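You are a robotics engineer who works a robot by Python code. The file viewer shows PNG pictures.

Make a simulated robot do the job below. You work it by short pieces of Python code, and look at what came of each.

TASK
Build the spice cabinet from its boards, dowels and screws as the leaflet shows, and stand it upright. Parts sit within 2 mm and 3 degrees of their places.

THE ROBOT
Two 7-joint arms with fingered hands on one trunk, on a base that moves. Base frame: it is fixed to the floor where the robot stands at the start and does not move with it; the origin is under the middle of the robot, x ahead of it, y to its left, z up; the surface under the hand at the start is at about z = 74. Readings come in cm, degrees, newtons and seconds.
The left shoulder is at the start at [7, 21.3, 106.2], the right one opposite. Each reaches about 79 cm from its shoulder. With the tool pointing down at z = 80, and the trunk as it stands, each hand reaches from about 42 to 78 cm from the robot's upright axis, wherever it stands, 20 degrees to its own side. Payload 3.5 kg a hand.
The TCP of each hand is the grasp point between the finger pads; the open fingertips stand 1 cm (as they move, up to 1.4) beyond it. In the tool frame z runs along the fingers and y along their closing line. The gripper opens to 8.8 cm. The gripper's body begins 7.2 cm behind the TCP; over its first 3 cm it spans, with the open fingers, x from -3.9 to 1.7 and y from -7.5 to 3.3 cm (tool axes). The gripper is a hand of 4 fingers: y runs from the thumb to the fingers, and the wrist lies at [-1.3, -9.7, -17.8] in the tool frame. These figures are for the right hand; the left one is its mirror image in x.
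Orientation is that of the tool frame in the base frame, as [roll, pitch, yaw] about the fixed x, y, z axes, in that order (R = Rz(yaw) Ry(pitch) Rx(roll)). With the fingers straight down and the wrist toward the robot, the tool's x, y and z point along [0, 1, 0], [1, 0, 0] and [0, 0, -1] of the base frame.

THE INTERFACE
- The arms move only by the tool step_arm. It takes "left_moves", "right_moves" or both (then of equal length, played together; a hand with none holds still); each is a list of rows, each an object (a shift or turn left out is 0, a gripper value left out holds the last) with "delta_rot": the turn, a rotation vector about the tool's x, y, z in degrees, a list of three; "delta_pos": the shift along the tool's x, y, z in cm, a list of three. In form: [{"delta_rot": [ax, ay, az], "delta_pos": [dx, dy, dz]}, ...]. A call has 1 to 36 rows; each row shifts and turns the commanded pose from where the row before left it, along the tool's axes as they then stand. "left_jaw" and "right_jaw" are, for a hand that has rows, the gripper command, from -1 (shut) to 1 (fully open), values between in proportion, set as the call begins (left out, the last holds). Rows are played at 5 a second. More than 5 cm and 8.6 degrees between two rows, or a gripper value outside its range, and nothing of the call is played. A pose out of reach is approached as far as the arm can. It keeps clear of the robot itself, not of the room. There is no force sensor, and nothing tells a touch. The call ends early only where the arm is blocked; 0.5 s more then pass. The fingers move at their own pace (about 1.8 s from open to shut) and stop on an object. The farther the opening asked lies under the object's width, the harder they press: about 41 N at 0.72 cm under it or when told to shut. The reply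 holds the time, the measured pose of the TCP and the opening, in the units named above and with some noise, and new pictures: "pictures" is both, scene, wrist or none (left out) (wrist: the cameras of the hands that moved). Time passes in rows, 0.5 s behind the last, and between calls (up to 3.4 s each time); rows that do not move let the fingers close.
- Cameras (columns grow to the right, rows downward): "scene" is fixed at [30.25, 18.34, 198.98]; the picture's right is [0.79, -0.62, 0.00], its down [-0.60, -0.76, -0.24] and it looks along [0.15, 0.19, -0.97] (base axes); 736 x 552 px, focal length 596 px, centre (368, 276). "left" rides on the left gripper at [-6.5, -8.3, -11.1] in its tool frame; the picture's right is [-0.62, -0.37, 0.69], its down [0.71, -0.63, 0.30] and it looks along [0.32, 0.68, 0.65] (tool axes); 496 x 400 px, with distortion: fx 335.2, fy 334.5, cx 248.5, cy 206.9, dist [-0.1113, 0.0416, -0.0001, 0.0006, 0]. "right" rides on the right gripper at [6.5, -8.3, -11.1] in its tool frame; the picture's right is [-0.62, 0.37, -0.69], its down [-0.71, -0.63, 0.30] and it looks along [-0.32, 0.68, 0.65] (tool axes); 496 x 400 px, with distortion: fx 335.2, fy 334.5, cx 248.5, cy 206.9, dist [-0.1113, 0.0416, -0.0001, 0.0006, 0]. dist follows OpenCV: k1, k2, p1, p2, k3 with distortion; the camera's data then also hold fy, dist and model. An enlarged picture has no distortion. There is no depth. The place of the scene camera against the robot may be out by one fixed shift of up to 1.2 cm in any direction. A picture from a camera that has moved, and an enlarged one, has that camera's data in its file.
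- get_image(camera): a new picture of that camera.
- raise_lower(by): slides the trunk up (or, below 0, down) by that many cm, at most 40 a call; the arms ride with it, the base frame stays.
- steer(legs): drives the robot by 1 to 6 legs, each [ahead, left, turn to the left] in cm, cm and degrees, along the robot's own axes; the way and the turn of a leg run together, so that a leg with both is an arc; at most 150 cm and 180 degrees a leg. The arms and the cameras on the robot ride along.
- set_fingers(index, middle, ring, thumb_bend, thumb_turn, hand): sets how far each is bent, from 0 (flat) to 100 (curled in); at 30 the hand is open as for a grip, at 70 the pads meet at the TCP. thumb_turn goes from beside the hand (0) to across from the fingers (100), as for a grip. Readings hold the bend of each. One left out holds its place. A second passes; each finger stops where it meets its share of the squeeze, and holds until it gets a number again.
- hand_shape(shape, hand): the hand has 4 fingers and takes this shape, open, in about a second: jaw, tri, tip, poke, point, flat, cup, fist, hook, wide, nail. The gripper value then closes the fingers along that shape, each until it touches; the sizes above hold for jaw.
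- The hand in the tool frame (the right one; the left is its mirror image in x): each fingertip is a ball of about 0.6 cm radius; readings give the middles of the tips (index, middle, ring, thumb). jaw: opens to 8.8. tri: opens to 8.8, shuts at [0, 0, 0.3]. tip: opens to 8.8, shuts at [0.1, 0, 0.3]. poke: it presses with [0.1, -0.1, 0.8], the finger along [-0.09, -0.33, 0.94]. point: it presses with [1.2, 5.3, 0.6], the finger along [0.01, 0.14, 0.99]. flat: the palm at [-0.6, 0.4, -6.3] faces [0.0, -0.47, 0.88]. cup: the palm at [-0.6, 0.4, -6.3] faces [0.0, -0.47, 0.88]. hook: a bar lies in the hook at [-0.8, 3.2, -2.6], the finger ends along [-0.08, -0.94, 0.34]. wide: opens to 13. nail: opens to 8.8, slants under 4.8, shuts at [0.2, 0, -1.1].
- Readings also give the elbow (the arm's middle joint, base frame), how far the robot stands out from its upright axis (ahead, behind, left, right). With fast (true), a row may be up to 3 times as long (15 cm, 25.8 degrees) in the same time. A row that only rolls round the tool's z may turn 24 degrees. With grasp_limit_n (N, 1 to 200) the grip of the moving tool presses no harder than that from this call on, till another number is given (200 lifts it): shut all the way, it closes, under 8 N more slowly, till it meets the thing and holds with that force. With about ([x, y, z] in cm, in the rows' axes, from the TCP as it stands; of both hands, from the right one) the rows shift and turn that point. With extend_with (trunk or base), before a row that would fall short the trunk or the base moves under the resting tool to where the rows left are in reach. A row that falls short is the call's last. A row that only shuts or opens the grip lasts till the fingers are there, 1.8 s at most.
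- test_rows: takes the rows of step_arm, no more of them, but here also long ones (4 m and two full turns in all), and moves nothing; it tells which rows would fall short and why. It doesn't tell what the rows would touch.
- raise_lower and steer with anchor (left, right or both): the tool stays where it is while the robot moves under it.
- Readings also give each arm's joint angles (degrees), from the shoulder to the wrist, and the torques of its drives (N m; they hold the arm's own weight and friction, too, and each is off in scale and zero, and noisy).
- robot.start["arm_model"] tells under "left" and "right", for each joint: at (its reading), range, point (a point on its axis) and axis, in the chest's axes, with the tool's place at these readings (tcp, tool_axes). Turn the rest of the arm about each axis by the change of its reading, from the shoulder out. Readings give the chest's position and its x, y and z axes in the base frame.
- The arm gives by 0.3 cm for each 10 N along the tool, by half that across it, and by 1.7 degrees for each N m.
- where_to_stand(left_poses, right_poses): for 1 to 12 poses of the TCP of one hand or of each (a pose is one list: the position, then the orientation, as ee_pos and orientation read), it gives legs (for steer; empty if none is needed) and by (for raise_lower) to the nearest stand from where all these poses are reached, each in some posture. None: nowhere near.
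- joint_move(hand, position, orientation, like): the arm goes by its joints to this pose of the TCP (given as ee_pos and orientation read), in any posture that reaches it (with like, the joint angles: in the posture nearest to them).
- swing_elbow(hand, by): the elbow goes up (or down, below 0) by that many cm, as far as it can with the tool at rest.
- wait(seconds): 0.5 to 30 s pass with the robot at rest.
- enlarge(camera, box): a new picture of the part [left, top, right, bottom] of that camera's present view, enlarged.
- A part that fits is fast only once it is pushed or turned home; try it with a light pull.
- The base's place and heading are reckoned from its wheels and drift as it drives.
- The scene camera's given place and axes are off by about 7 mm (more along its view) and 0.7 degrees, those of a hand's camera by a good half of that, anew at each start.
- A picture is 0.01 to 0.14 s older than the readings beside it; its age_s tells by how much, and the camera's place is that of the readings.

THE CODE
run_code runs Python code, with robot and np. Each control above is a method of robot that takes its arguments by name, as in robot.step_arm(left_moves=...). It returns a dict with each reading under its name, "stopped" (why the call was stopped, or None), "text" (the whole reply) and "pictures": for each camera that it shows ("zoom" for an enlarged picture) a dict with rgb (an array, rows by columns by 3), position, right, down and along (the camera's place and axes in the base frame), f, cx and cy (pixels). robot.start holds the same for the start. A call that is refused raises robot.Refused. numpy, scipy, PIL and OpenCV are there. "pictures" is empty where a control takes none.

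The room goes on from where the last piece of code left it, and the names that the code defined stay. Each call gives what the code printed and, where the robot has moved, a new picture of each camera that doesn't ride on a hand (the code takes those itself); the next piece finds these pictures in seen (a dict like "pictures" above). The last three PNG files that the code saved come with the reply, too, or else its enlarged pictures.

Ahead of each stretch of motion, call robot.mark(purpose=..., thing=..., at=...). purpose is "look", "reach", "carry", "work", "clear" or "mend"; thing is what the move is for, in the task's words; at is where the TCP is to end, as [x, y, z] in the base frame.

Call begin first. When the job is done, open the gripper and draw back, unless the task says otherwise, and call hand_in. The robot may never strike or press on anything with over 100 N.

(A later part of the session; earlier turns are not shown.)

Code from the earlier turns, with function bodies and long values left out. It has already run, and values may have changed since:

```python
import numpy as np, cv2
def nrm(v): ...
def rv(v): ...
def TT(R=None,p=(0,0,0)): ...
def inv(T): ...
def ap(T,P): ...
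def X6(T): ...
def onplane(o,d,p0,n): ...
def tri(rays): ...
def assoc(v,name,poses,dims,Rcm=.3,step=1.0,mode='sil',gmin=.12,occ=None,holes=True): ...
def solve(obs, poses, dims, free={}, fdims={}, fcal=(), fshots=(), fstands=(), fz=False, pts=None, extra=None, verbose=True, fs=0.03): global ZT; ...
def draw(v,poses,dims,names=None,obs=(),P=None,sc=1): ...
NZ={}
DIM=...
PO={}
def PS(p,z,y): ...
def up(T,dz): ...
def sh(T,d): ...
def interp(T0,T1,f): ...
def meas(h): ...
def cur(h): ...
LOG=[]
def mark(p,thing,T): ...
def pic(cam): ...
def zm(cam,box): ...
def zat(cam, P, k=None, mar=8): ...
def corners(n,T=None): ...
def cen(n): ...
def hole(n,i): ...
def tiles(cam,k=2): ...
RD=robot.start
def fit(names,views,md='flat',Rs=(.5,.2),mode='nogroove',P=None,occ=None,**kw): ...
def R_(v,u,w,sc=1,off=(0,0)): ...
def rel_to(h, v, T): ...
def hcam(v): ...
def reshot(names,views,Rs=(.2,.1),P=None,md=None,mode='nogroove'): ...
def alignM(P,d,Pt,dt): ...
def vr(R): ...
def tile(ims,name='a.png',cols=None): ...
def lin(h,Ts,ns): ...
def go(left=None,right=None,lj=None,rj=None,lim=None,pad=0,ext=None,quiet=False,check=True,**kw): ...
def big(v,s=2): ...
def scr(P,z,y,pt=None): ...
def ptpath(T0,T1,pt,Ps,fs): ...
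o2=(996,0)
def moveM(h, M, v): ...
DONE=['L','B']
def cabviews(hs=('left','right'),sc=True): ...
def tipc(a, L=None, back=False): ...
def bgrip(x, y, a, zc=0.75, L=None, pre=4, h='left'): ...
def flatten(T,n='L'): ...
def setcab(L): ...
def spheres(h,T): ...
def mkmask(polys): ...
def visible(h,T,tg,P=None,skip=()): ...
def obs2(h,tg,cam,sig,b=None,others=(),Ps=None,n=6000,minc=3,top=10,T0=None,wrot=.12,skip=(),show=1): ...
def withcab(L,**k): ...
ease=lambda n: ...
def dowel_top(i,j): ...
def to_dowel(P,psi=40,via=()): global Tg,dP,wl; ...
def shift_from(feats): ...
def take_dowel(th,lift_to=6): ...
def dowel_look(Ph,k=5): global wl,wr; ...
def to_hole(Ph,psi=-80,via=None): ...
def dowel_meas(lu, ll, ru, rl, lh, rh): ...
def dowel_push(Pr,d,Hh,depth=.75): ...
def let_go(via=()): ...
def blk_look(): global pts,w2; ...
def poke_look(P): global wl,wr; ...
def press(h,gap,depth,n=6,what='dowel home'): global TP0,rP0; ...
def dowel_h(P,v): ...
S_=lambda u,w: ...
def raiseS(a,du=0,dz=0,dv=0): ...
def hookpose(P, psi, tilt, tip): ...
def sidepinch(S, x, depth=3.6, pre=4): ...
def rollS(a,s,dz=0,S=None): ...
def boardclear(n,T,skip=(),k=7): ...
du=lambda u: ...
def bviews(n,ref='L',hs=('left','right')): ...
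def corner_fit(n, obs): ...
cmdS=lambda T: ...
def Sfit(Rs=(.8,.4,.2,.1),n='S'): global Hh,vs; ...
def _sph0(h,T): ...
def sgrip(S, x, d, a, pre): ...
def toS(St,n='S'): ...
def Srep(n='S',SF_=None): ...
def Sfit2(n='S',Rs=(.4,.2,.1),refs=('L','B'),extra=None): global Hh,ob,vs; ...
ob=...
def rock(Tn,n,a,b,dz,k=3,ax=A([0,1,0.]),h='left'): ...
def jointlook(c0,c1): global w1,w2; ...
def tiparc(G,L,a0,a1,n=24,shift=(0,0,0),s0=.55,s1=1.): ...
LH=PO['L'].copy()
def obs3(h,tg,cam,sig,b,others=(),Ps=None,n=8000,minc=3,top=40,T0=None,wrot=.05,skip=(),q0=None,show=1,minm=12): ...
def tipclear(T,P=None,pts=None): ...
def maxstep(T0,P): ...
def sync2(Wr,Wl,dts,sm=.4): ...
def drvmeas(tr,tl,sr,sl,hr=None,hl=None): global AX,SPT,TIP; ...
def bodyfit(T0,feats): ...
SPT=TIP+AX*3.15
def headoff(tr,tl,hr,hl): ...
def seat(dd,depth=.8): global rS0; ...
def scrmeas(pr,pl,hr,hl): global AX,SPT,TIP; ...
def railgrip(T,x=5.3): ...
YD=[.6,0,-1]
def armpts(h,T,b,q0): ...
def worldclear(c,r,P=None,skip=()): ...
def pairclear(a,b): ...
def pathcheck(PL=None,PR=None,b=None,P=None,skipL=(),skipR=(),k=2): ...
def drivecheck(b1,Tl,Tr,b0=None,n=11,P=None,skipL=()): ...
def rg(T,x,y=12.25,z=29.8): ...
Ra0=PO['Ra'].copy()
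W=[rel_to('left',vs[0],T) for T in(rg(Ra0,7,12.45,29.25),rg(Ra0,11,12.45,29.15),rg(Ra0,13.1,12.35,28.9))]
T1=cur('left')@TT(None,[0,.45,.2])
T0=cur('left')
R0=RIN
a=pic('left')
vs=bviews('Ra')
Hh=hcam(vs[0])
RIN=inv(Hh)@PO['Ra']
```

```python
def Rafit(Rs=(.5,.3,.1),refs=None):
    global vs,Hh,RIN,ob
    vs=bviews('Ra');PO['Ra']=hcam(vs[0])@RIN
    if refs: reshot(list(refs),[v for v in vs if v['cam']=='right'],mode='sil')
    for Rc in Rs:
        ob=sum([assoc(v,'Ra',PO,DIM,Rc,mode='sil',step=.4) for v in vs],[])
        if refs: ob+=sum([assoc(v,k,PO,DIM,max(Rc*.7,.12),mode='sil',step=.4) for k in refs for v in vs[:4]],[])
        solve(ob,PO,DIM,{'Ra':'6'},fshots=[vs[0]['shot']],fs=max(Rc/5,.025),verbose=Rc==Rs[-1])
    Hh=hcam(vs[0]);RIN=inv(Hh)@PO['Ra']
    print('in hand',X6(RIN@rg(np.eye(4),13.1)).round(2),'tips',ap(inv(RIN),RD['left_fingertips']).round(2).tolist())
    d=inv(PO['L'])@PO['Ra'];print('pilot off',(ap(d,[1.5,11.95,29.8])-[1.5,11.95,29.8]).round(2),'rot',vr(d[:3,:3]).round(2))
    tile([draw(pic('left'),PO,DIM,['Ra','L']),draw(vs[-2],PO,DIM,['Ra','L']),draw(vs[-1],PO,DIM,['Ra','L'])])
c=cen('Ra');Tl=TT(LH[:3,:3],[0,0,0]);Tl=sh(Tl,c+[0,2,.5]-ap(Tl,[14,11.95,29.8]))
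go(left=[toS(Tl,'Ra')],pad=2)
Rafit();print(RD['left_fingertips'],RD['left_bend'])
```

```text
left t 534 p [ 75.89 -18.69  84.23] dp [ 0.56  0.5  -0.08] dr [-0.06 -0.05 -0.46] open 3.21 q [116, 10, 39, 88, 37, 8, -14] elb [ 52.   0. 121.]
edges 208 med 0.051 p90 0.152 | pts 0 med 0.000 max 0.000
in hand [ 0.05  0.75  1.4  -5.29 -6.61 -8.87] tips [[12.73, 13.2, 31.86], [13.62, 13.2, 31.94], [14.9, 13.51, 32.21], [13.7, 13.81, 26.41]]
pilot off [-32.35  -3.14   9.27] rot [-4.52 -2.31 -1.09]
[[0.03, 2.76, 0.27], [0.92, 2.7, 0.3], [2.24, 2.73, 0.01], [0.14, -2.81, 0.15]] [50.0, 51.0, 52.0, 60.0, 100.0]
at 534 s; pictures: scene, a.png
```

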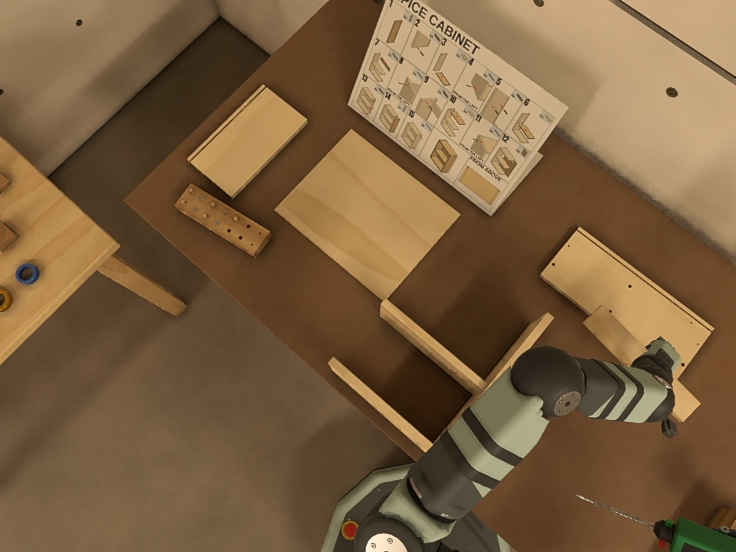

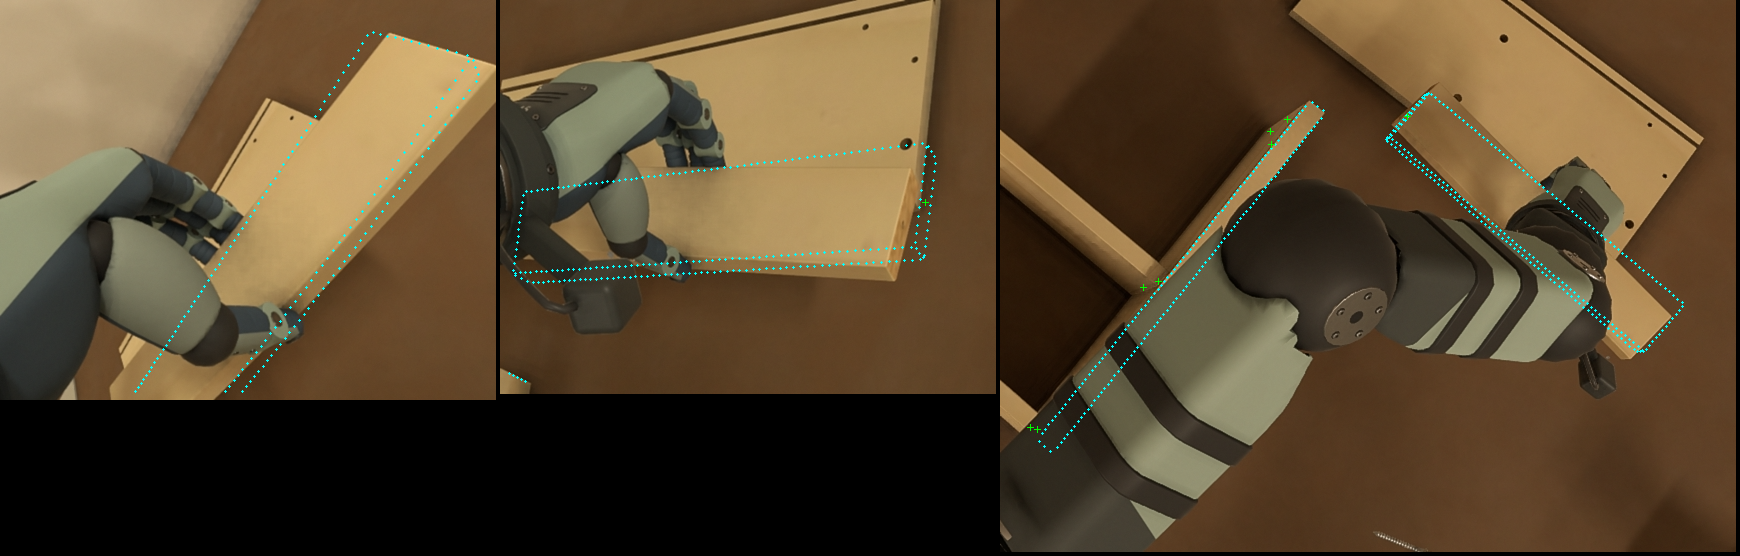

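```python
a=pic('left')
corner_fit('Ra',[(R_(a,390,34),[1.5,12.7,32.3]),(R_(vs[-2],410,169),[1.5,12.7,32.3]),(R_(vs[-2],386,263),[1.5,12.7,27.3]),(R_(vs[-2],395,280),[1.5,11.2,27.3]),(R_(vs[-1],438,84),[26.5,12.7,32.3]),(R_(vs[-1],394,124),[26.5,12.7,27.3]),(R_(vs[-1],672,319),[1.5,12.7,32.3])])
RIN=inv(hcam(a))@PO['Ra'];Rafit((.3,.2,.1))
for k in LOG[-8:]: print(k['time_s'],k['left_fingertips'],k['left_bend'])
```

```text
corner res 0.13
edges 512 med 0.028 p90 0.094 | pts 2 med 0.018 max 0.035
in hand [ 0.43  0.07  0.11  0.98 -4.9  -3.82] tips [[12.52, 12.14, 32.46], [13.42, 12.11, 32.46], [14.73, 12.4, 32.57], [13.0, 12.15, 26.91]]
pilot off [-31.7   -2.17   7.62] rot [ 1.39 -7.58  1.21]
519.5 [[-0.3, 2.67, 0.26], [0.83, 2.7, 0.39], [2.31, 2.62, 0.04], [-0.03, -2.89, 0.33]] [51.0, 51.0, 52.0, 55.0, 100.0]
521.8 [[-0.3, 2.67, 0.26], [1.06, 2.76, 0.37], [2.42, 2.59, 0.01], [0.64, -2.79, 0.16]] [51.0, 50.0, 52.0, 60.0, 100.0]
524.1 [[-0.66, 2.47, 0.4], [0.96, 2.91, 0.41], [2.2, 1.36, -0.15], [0.57, -2.39, 0.18]] [53.0, 49.0, 65.0, 60.0, 100.0]
526.3 [[-0.54, 3.84, 0.31], [0.96, 3.87, 0.35], [2.29, 3.95, -0.02], [0.03, -3.88, 0.22]] [41.0, 40.0, 40.0, 41.0, 99.0]
528.3 [[-0.54, 3.84, 0.31], [0.92, 3.89, 0.42], [2.29, 3.95, -0.02], [0.03, -3.88, 0.22]] [40.0, 40.0, 40.0, 41.0, 99.0]
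530.5 [[-1.22, 2.78, 0.32], [0.84, 2.81, 0.28], [2.24, 2.91, -0.01], [-0.2, -2.82, 0.29]] [50.0, 50.0, 50.0, 55.0, 99.0]
532.8 [[-0.23, 2.81, 0.24], [0.88, 2.65, 0.41], [2.17, 2.53, -0.05], [-0.42, -2.77, 0.25]] [50.0, 51.0, 53.0, 55.0, 98.0]
534.0 [[0.03, 2.76, 0.27], [0.92, 2.7, 0.3], [2.24, 2.73, 0.01], [0.14, -2.81, 0.15]] [50.0, 51.0, 52.0, 60.0, 100.0]
at 534 s; pictures: a.png
```

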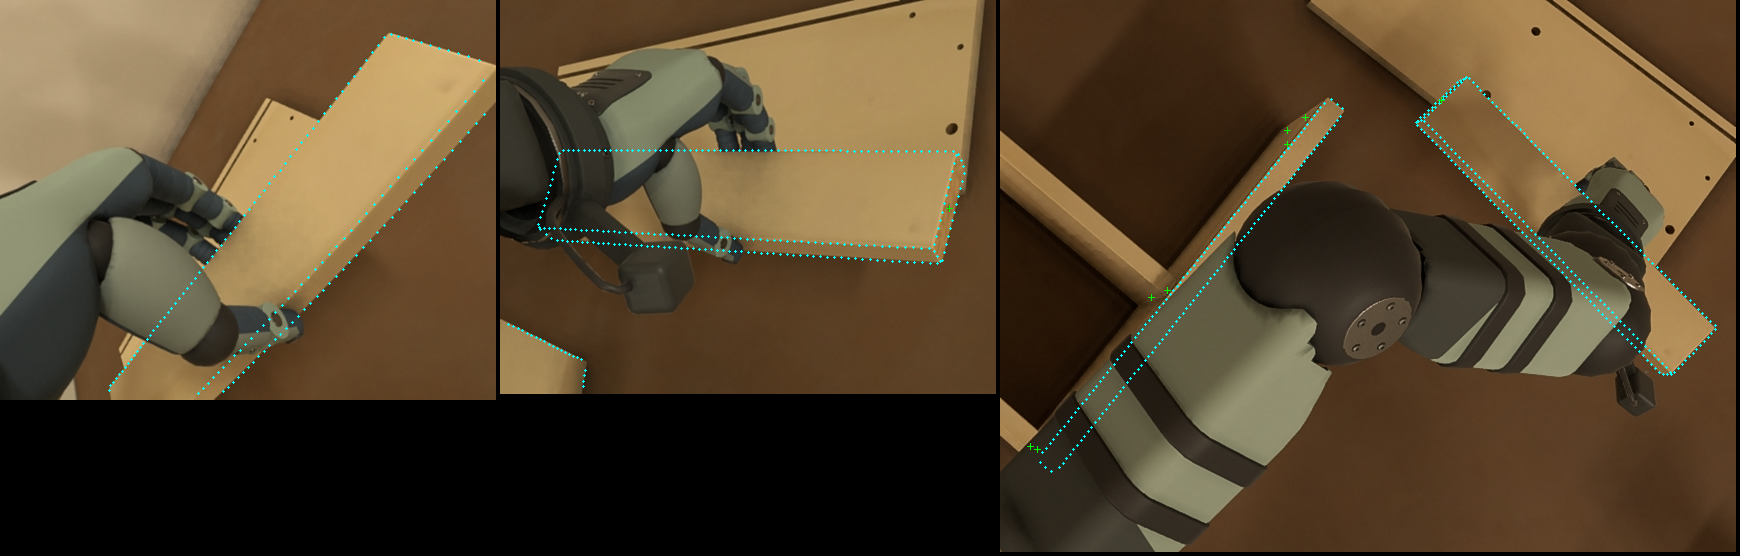

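```python
def railat(dx=0,dy=0,dz=0): return PO['L']@TT(None,[dx,dy,dz])
Rs_=[railat(-25,2,9.5),railat(-12,5,6.5),railat(-1,4.8,2),railat(1.2,2.5,.3),railat(.8,0,0)]
Wl=[toS(T,'Ra') for T in Rs_]
h9=hole('L',9);X=PO['L'][:3,0]
TRa=scr(h9-X*2.2,X,YD);T0r=cur('right')
Wr=[T0r,interp(T0r,TRa,.05)]+ptpath(T0r,TRa,SPT,[[54,-15,94],[62,-8,89.5]],[.4,.8])+[TRa]
PR,PL=sync2(Wr,Wl,[.8,.8,.9,.8,.8])
pathcheck(PL,PR,skipL=('Ra',),skipR=('Ra',))
Tq=inv(cur('left'))@Hh
print([round(boardclear('Ra',T@Tq@RIN,k=15),1) for T in PL[::2]])
mark('carry','rail',Wl[-1])
go(left=PL,right=PR)
Rafit((.8,.4,.2,.1),refs=('L','S'))
```

```text
margin L [37, 39, 37, 35, 31, 28, 24, 22, 23, 24, 27, 28]
margin R [25, 25, 25, 25, 26, 28, 32, 36, 42, 47, 53, 50]
world L [8, 10, 11, 5, 2, 4, 7, 9, 8, 7, 6, 6]
world R [4, 4, 4, 4, 4, 3, 1, -1, -4, -3, -3, -3]
pair [12, 13, 15, 17, 18, 18, 19, 18, 17, 16, 15, 14]
[6.2, 3.9, 2.6, 1.4, 2.0, 2.2, 2.1, 1.4, 0.7, 1.1, 0.9, 0.8]
left t 540 p [66.57 13.64 86.29] dp [ 0.63  0.33 -0.09] dr [ 0.05 -0.1  -0.35] open 3.14 q [161, 71, 3, 116, 37, 14, -54] elb [ 35.  27. 118.]
right t 540 p [ 68.15 -21.69  86.2 ] dp [ 0.3   0.07 -0.04] dr [-0.55 -0.07  0.1 ] open 2.63 q [80, 30, 81, 86, 23, -14, 33] elb [ 42. -58. 105.]
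edges 77 med 0.007 p90 0.018 | pts 2 med 0.015 max 0.036
edges 329 med 0.015 p90 0.069 | pts 0 med 0.000 max 0.000
in hand [ 0.28  0.06  0.16  0.4  -7.71 -2.06] tips [[12.41, 12.12, 32.42], [13.65, 12.16, 32.46], [14.95, 12.51, 32.53], [13.03, 12.22, 26.71]]
pilot off [ 0.54  0.53 -0.48] rot [-0.54 -1.58 -2.7 ]
at 540 s; pictures: scene, a.png
```

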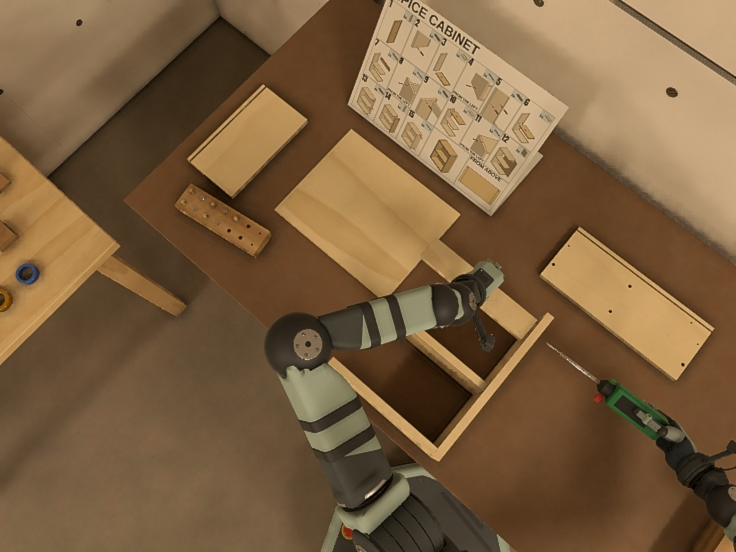

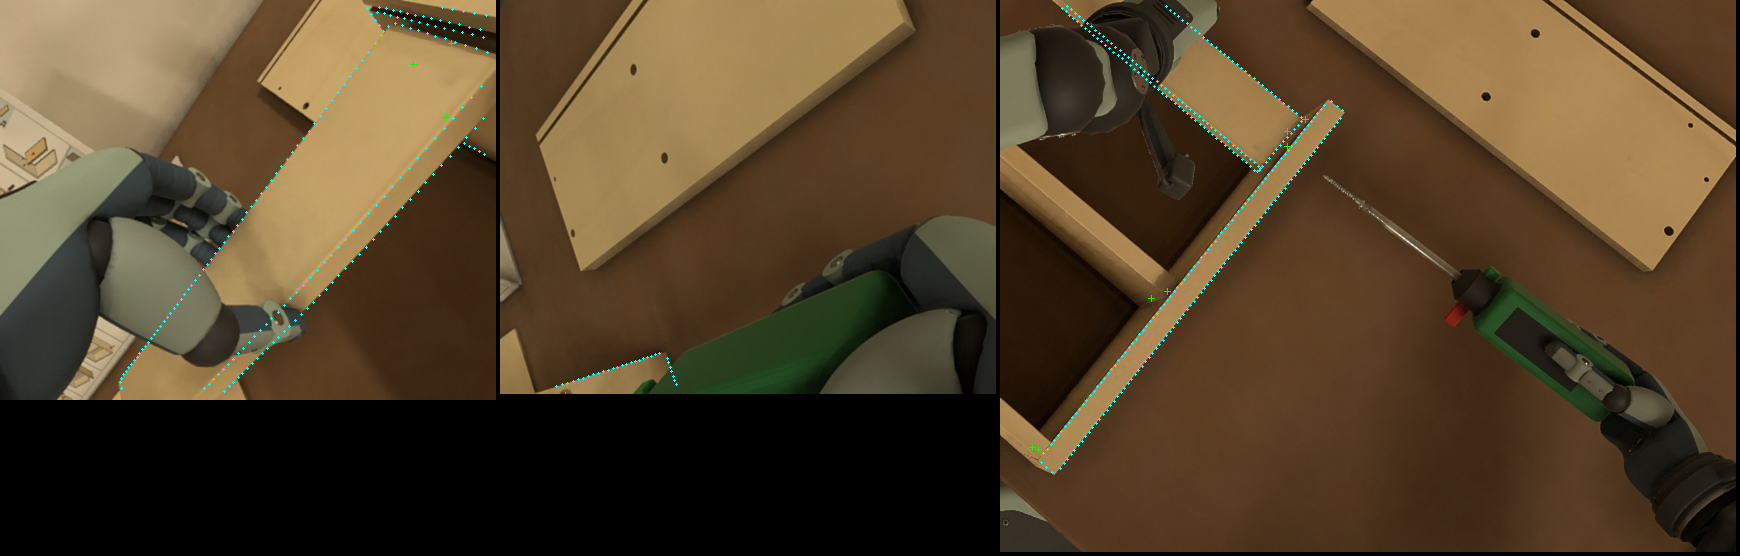

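```python
h8=hole('L',8)
wr=zat('right',h9,k=4);wl=zm('left',[340,0,496,126]);ws=zat('scene',h8,k=6)
tile([big(draw(pic('right'),PO,DIM,['Ra','L'])),big(draw(wr,PO,DIM,['Ra','L']))],'a.png')
tile([big(draw(wl,PO,DIM,['Ra','L'])),draw(ws,PO,DIM,['Ra','L'],sc=1.35)],'b.png')
tile([zm('scene',[613,460,736,552])],'c.png')
```

```text
at 540 s; pictures: a.png, b.png, c.png
```

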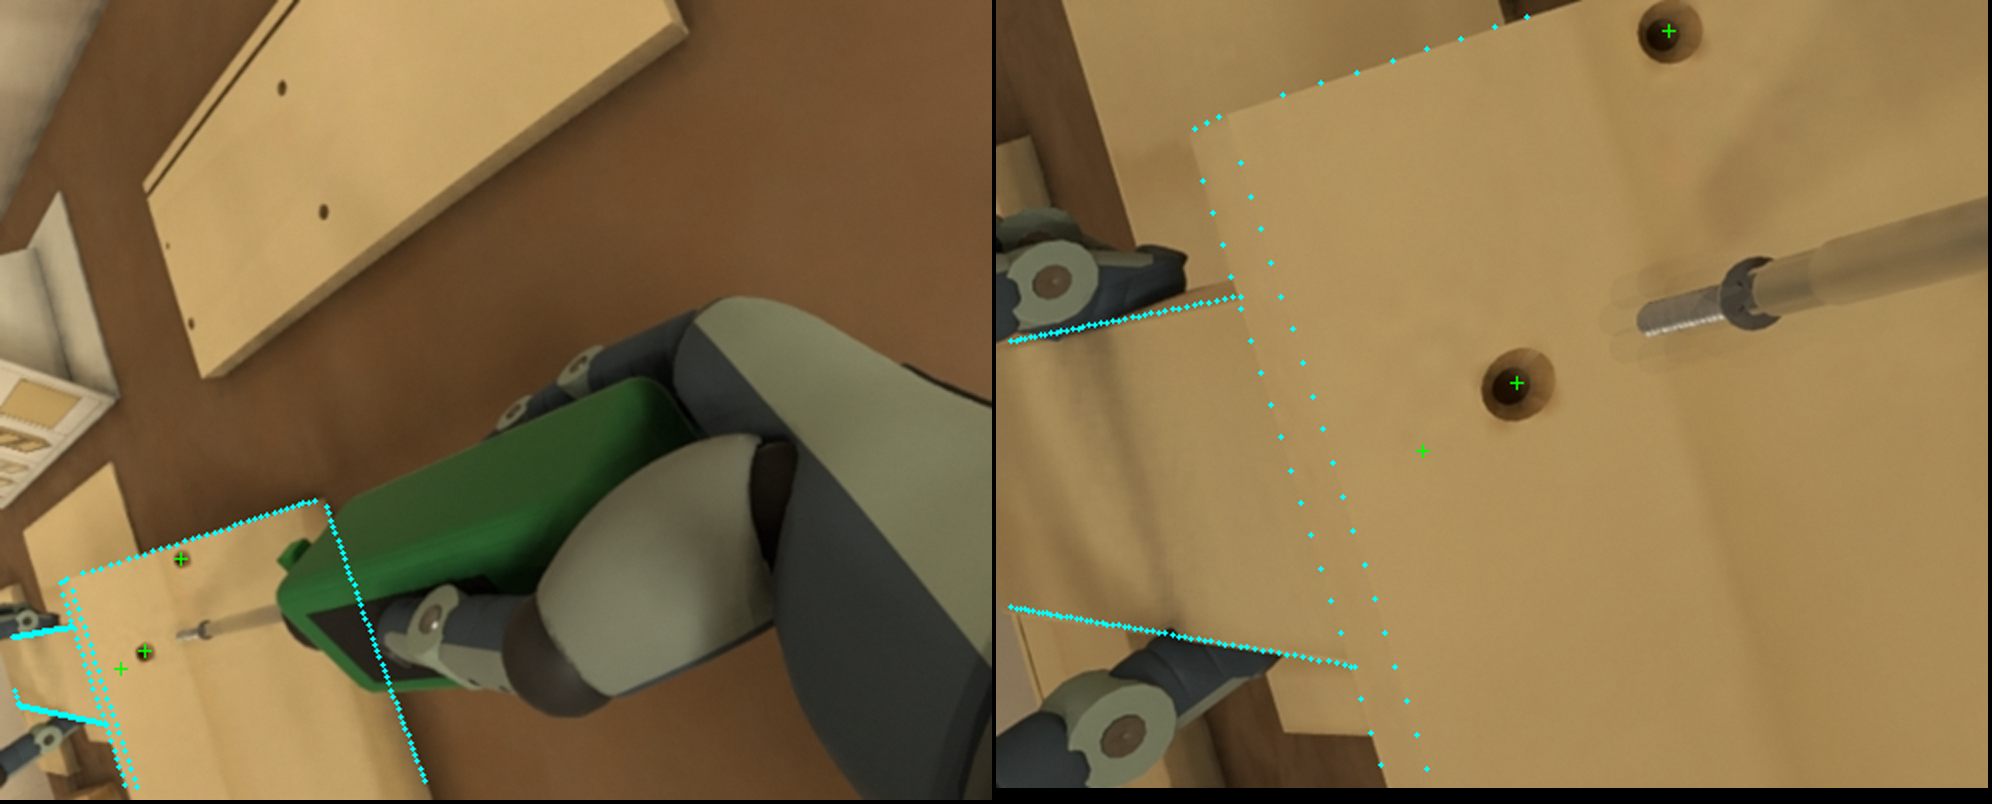

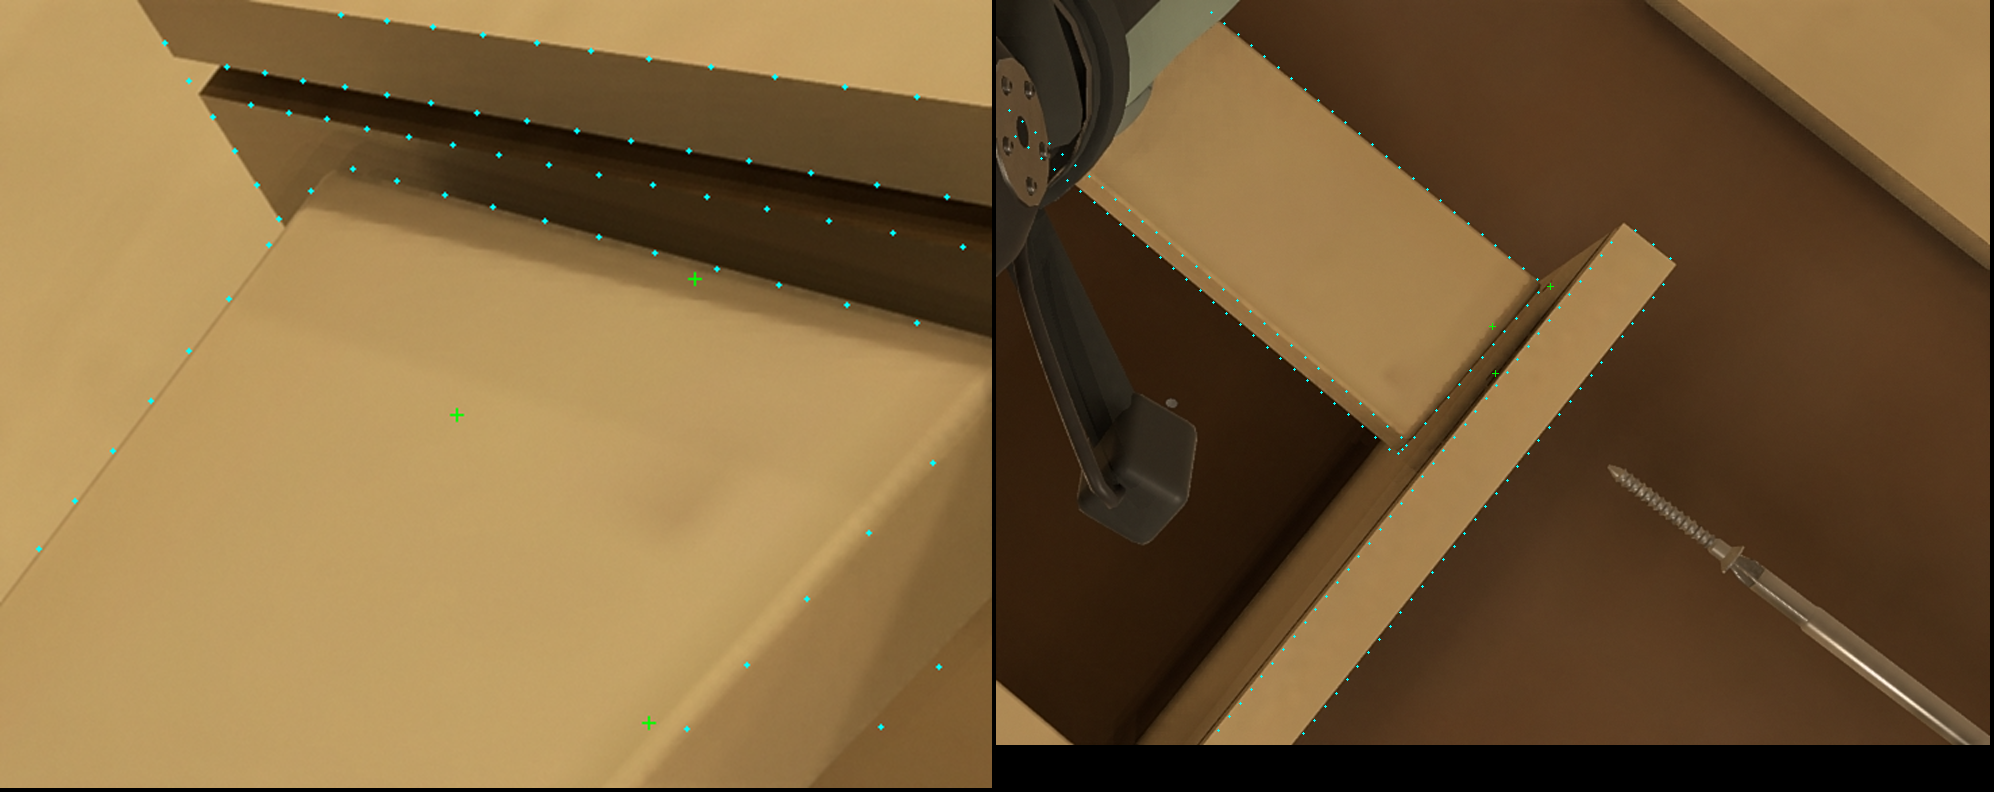

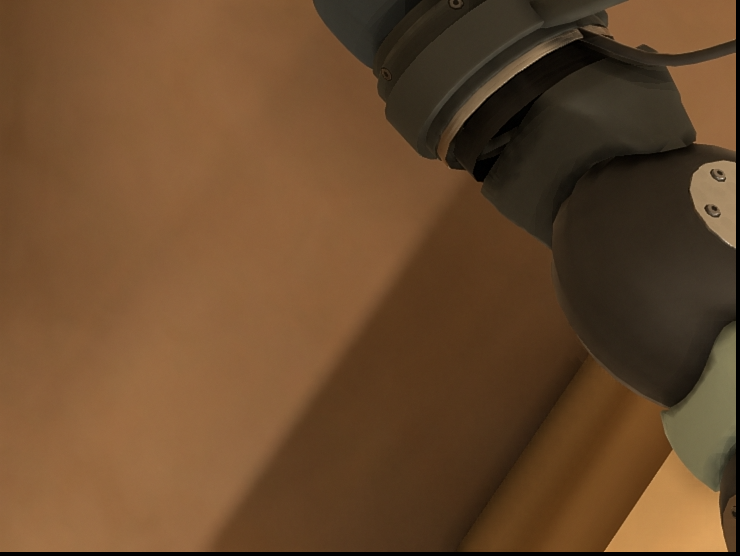

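```python
def railviews():
    global wl,wr,ws
    wr=zat('right',h9,k=4);wl=zm('left',[340,0,496,126]);ws=zat('scene',h8,k=6)
    return tiles('left')+[wl,zm('right',[0,200,248,400]),wr,ws,zat('scene',ap(PO['L'],[26.5,12,29.8]),k=6),zat('scene',ap(PO['L'],[1,12,2]),k=6),zat('scene',np.vstack([corners(n) for n in DONE]))]
def Rafit2(Rs=(.3,.2,.1),cab=True):
    global vs,Hh,RIN,ob,h8,h9,X
    vs=railviews();PO['Ra']=hcam(vs[0])@RIN;L0=PO['L'].copy()
    for Rc in Rs:
        ob=sum([assoc(v,k,PO,DIM,Rc,mode='sil' if k!='L' else 'all',step=.25) for k in ['Ra']+DONE for v in vs],[])
        solve(ob,PO,DIM,{'Ra':'6',**({tuple(DONE):'flat'} if cab else {})},fshots=[vs[0]['shot'],wr['shot']],fs=max(Rc/5,.02),verbose=Rc==Rs[-1])
    Hh=hcam(vs[0]);RIN=inv(Hh)@PO['Ra'];h8=hole('L',8);h9=hole('L',9);X=PO['L'][:3,0]
    print('cab moved',X6(inv(L0)@PO['L']).round(2),'shots',NZ[vs[0]['shot']].round(2),NZ[wr['shot']].round(2))
    print('in hand',X6(RIN@rg(np.eye(4),13.1)).round(2),'tips',ap(inv(RIN),RD['left_fingertips']).round(2).tolist())
    d=inv(PO['L'])@PO['Ra'];print('pilot off',(ap(d,[1.5,11.95,29.8])-[1.5,11.95,29.8]).round(2),'rot',vr(d[:3,:3]).round(2),'sd',solve.sd[('b','Ra')].round(2))
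    tile([big(draw(wl,PO,DIM,['Ra','L'])),draw(ws,PO,DIM,['Ra','L'],sc=1.35)],'a.png')
Rafit2()
tile([draw(vs[5],PO,DIM,['Ra','L'],ob),draw(vs[-3],PO,DIM,['Ra','L'],ob),draw(vs[1],PO,DIM,['Ra','L'],ob)],'b.png')
```

```text
edges 2085 med 0.015 p90 0.054 | pts 3 med 0.013 max 0.026
cab moved [0.05 0.   0.02 0.   0.03 0.  ] shots [ 0.07 -0.08 -0.07 -0.02 -0.18 -0.15] [-0.17 -0.09  0.14  0.01  0.03  0.14]
in hand [ 0.24  0.13  0.21  0.63 -7.76 -2.  ] tips [[12.45, 12.19, 32.36], [13.69, 12.23, 32.39], [14.99, 12.58, 32.46], [13.06, 12.26, 26.65]]
pilot off [ 0.49  0.48 -0.47] rot [-0.33 -1.57 -2.87] sd [0.01 0.01 0.02 0.08 0.21 0.04]
at 540 s; pictures: a.png, b.png
```

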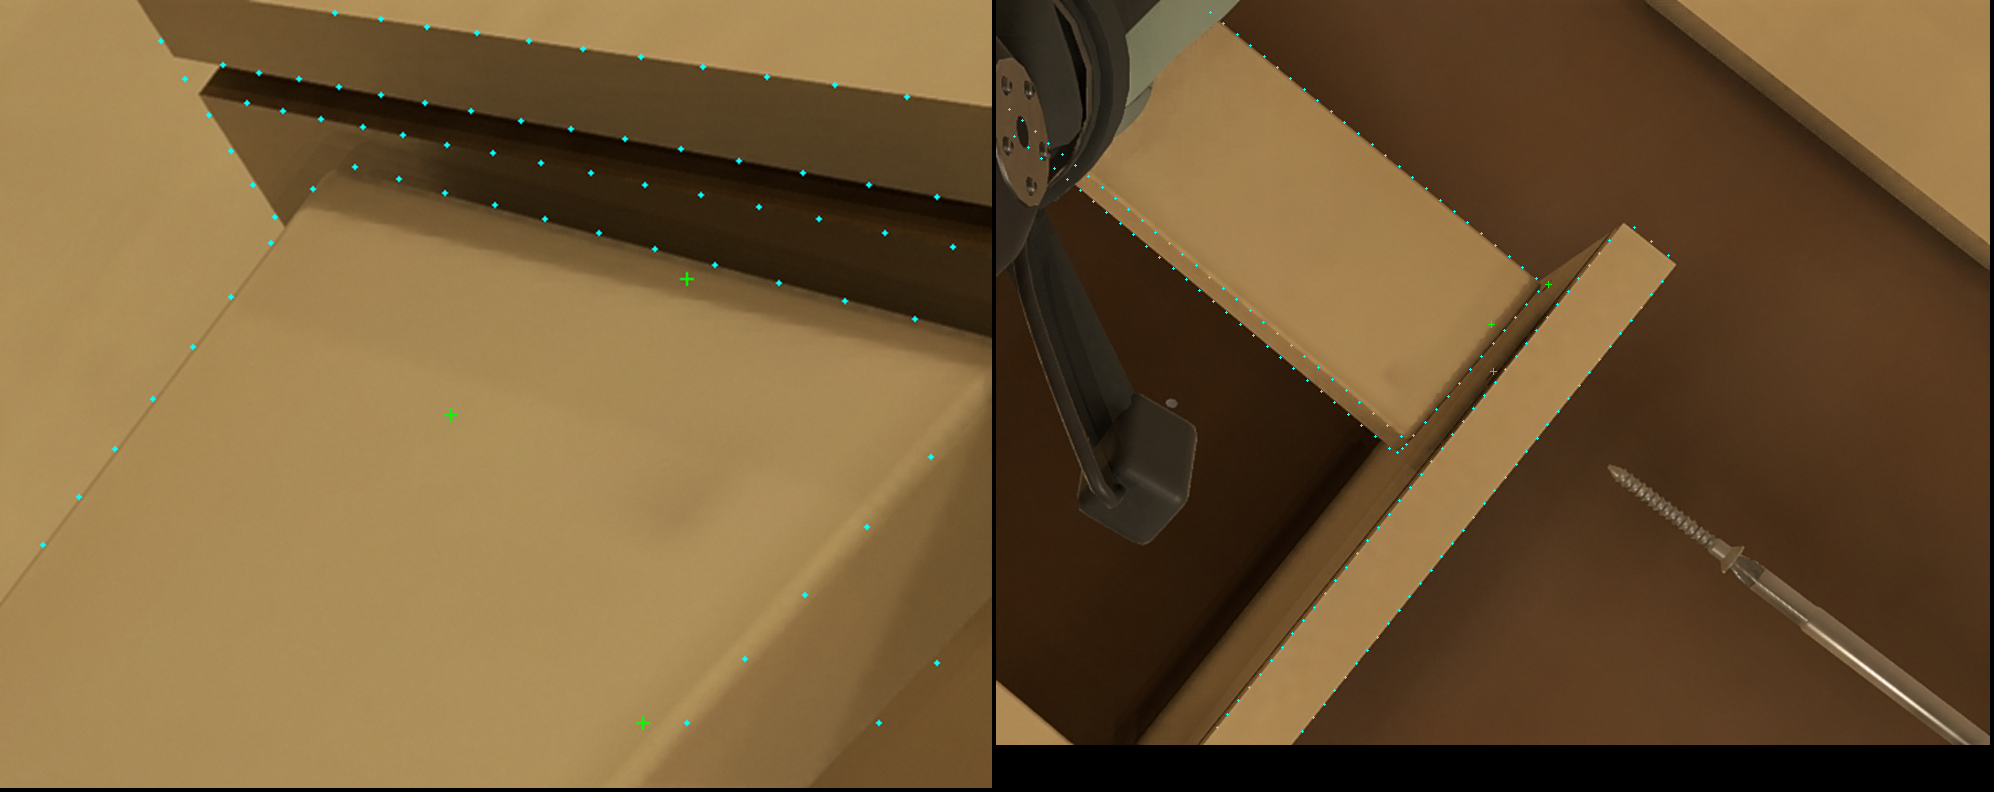

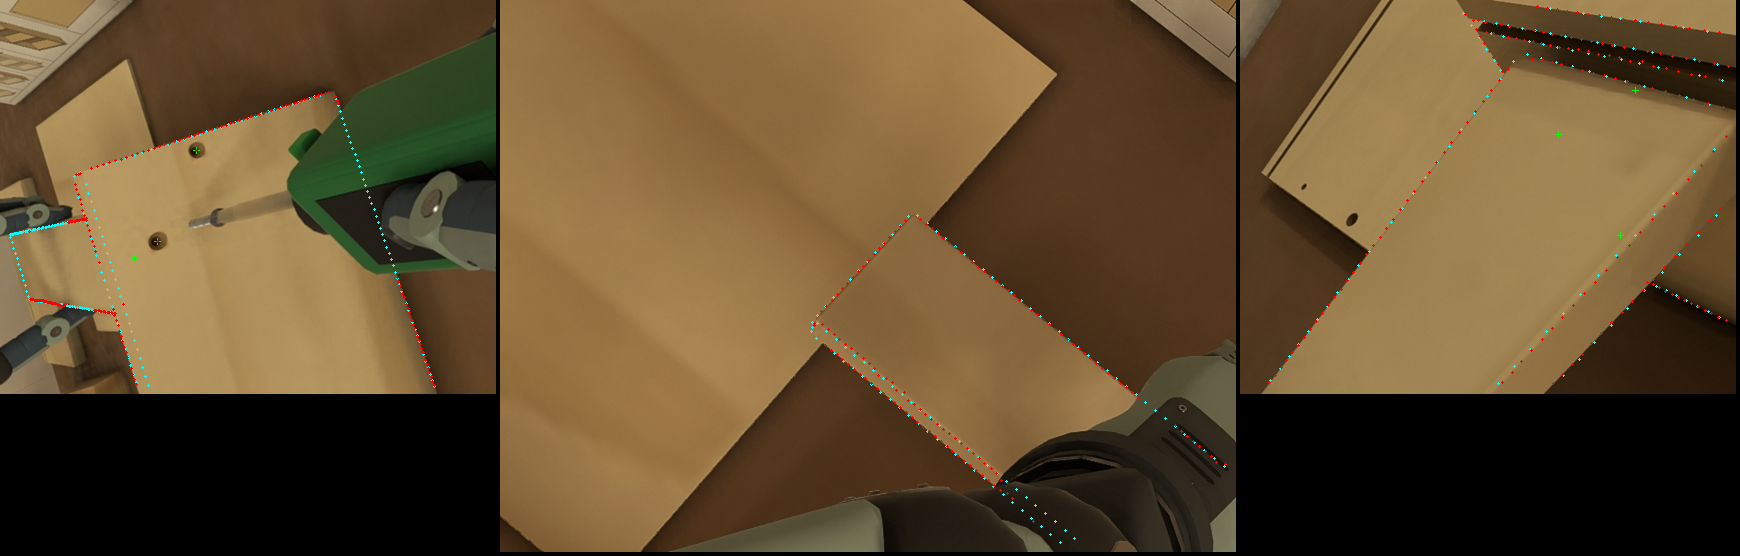

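```python
RW=lambda u,w:R_(wr,u,w,2,o2);SW=lambda u,w:R_(ws,u,w,1.35,o2)
Sp,e=tri([RW(1641,321),SW(1609,466)]);Hd,e2=tri([RW(1756,293),SW(1735,558)]);print(Sp,e,Hd,e2,np.linalg.norm(Sp-Hd),nrm(Sp-Hd),X)
print('in cab',ap(inv(PO['L']),[Sp,Hd]).round(2),'in hand',ap(inv(hcam(wr)),Sp).round(2),SPT)
print('hole by ray',ap(inv(PO['L']),onplane(*RW(1518,384),h9,X)).round(2))
w5=zm('right',[85,285,150,337]);s5=zat('scene',Hd-X*3,k=6);tile([big(w5),big(s5,1.35)])
```

```text
[67.03377902 -1.67339803 85.15328356] [0.027449764962039373, 0.027449764962062057] [67.12013305 -5.16115652 85.33429279] [0.011975050362295826, 0.011975050362278592] 3.49351980951487 [-0.02471835  0.99835086 -0.05181285] [-7.36075257e-04  9.99999729e-01 -5.18908820e-17]
in cab [[-1.98 11.17 30.03]
 [-5.47 11.35 30.11]] in hand [-1.   -0.37 19.91] [-0.67257799 -0.82550622 19.80028255]
hole by ray [-0.   11.94 29.8 ]
at 540 s; pictures: a.png
```

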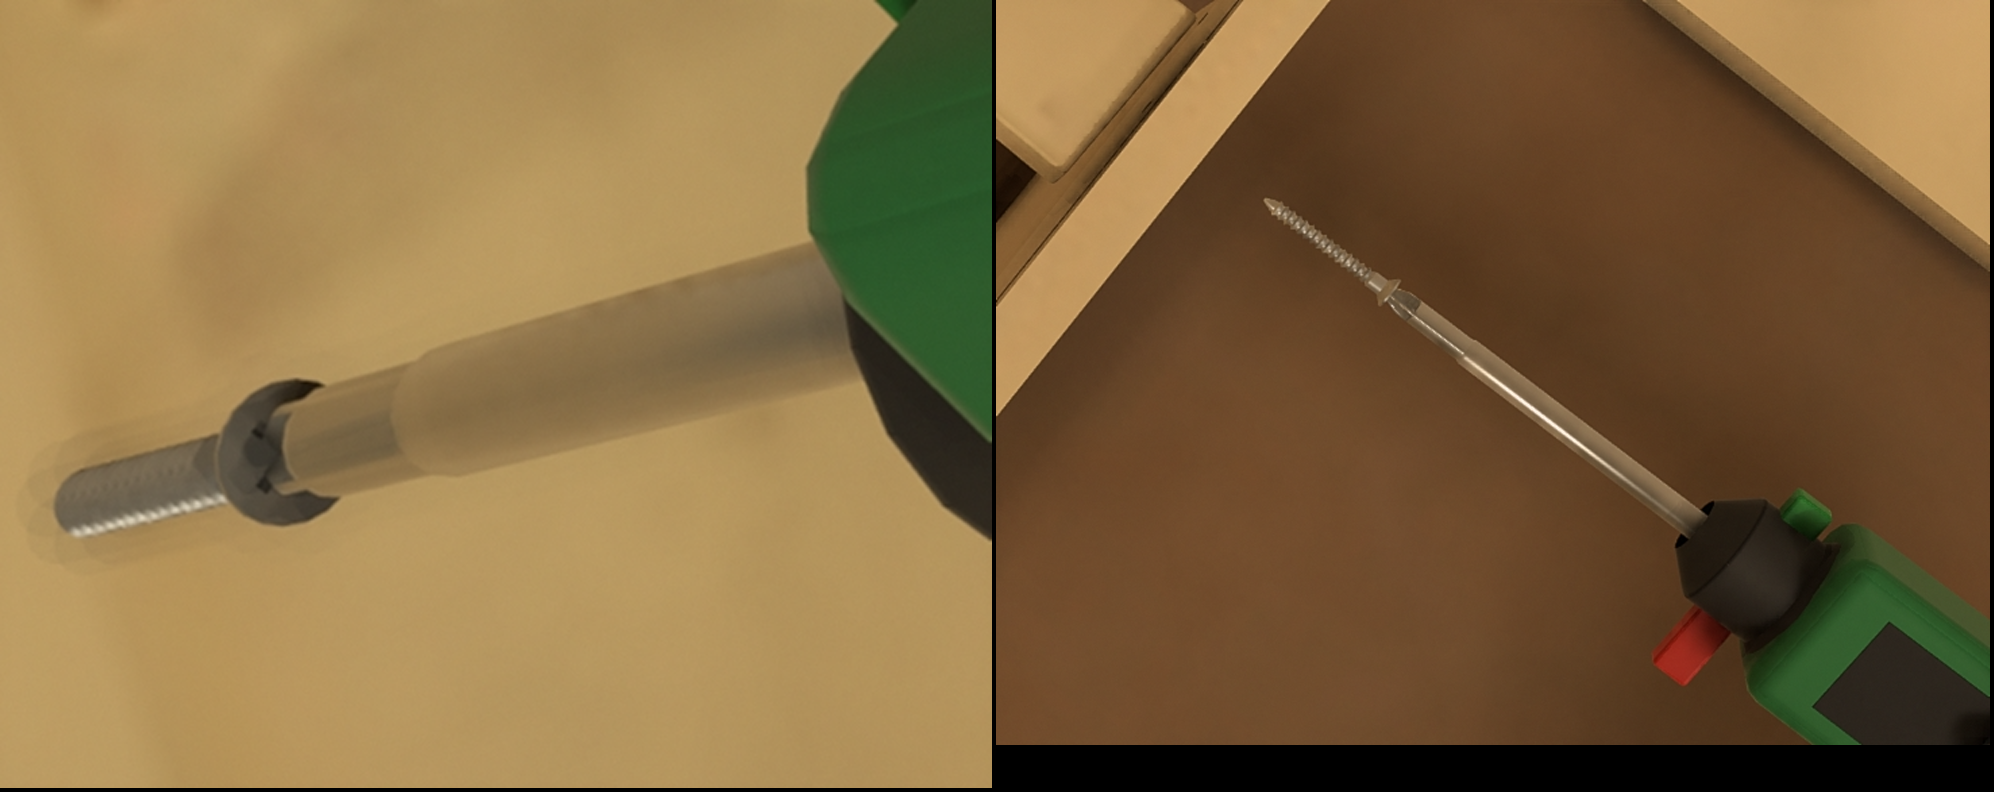

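```python
Tr1=moveM('right',alignM(Sp,nrm([-.025,1,-.04]),h9-X*.3,X),wr)
Tl1=toS(railat(.3,0,0),'Ra')
go(right=lin('right',[sh(Tr1,-X*.7),Tr1],[3,2]),left=lin('left',[Tl1],[4]))
Rafit2(cab=False)
w5=zat('right',h9-X*.8,k=6)
tile([big(w5),big(ws,1.35)],'b.png')
```

```text
left t 541 p [66.66 13.56 86.48] dp [0.57 0.45 0.  ] dr [-0.19  0.15 -0.4 ] open 3.14 q [157, 67, 6, 117, 38, 17, -50] elb [ 36.  26. 120.]
right t 541 p [ 67.41 -19.9   86.3 ] dp [0.27 0.22 0.06] dr [-0.18  0.13  0.18] open 2.63 q [78, 30, 82, 88, 20, -11, 35] elb [ 42. -58. 104.]
edges 1870 med 0.015 p90 0.058 | pts 1 med 0.007 max 0.023
cab moved [0. 0. 0. 0. 0. 0.] shots [ 0.04 -0.07 -0.01  0.01  0.02  0.02] [-0.06  0.03  0.09  0.02  0.04  0.08]
in hand [ 0.11  0.16  0.25  0.17 -6.85 -5.21] tips [[12.37, 12.21, 32.27], [13.68, 12.24, 32.4], [15.12, 12.59, 32.36], [13.03, 12.29, 26.79]]
pilot off [ 0.08 -0.18  0.63] rot [-0.32  3.09  0.94] sd [0.01 0.01 0.03 0.12 0.28 0.05]
at 541 s; pictures: scene, a.png, b.png
```

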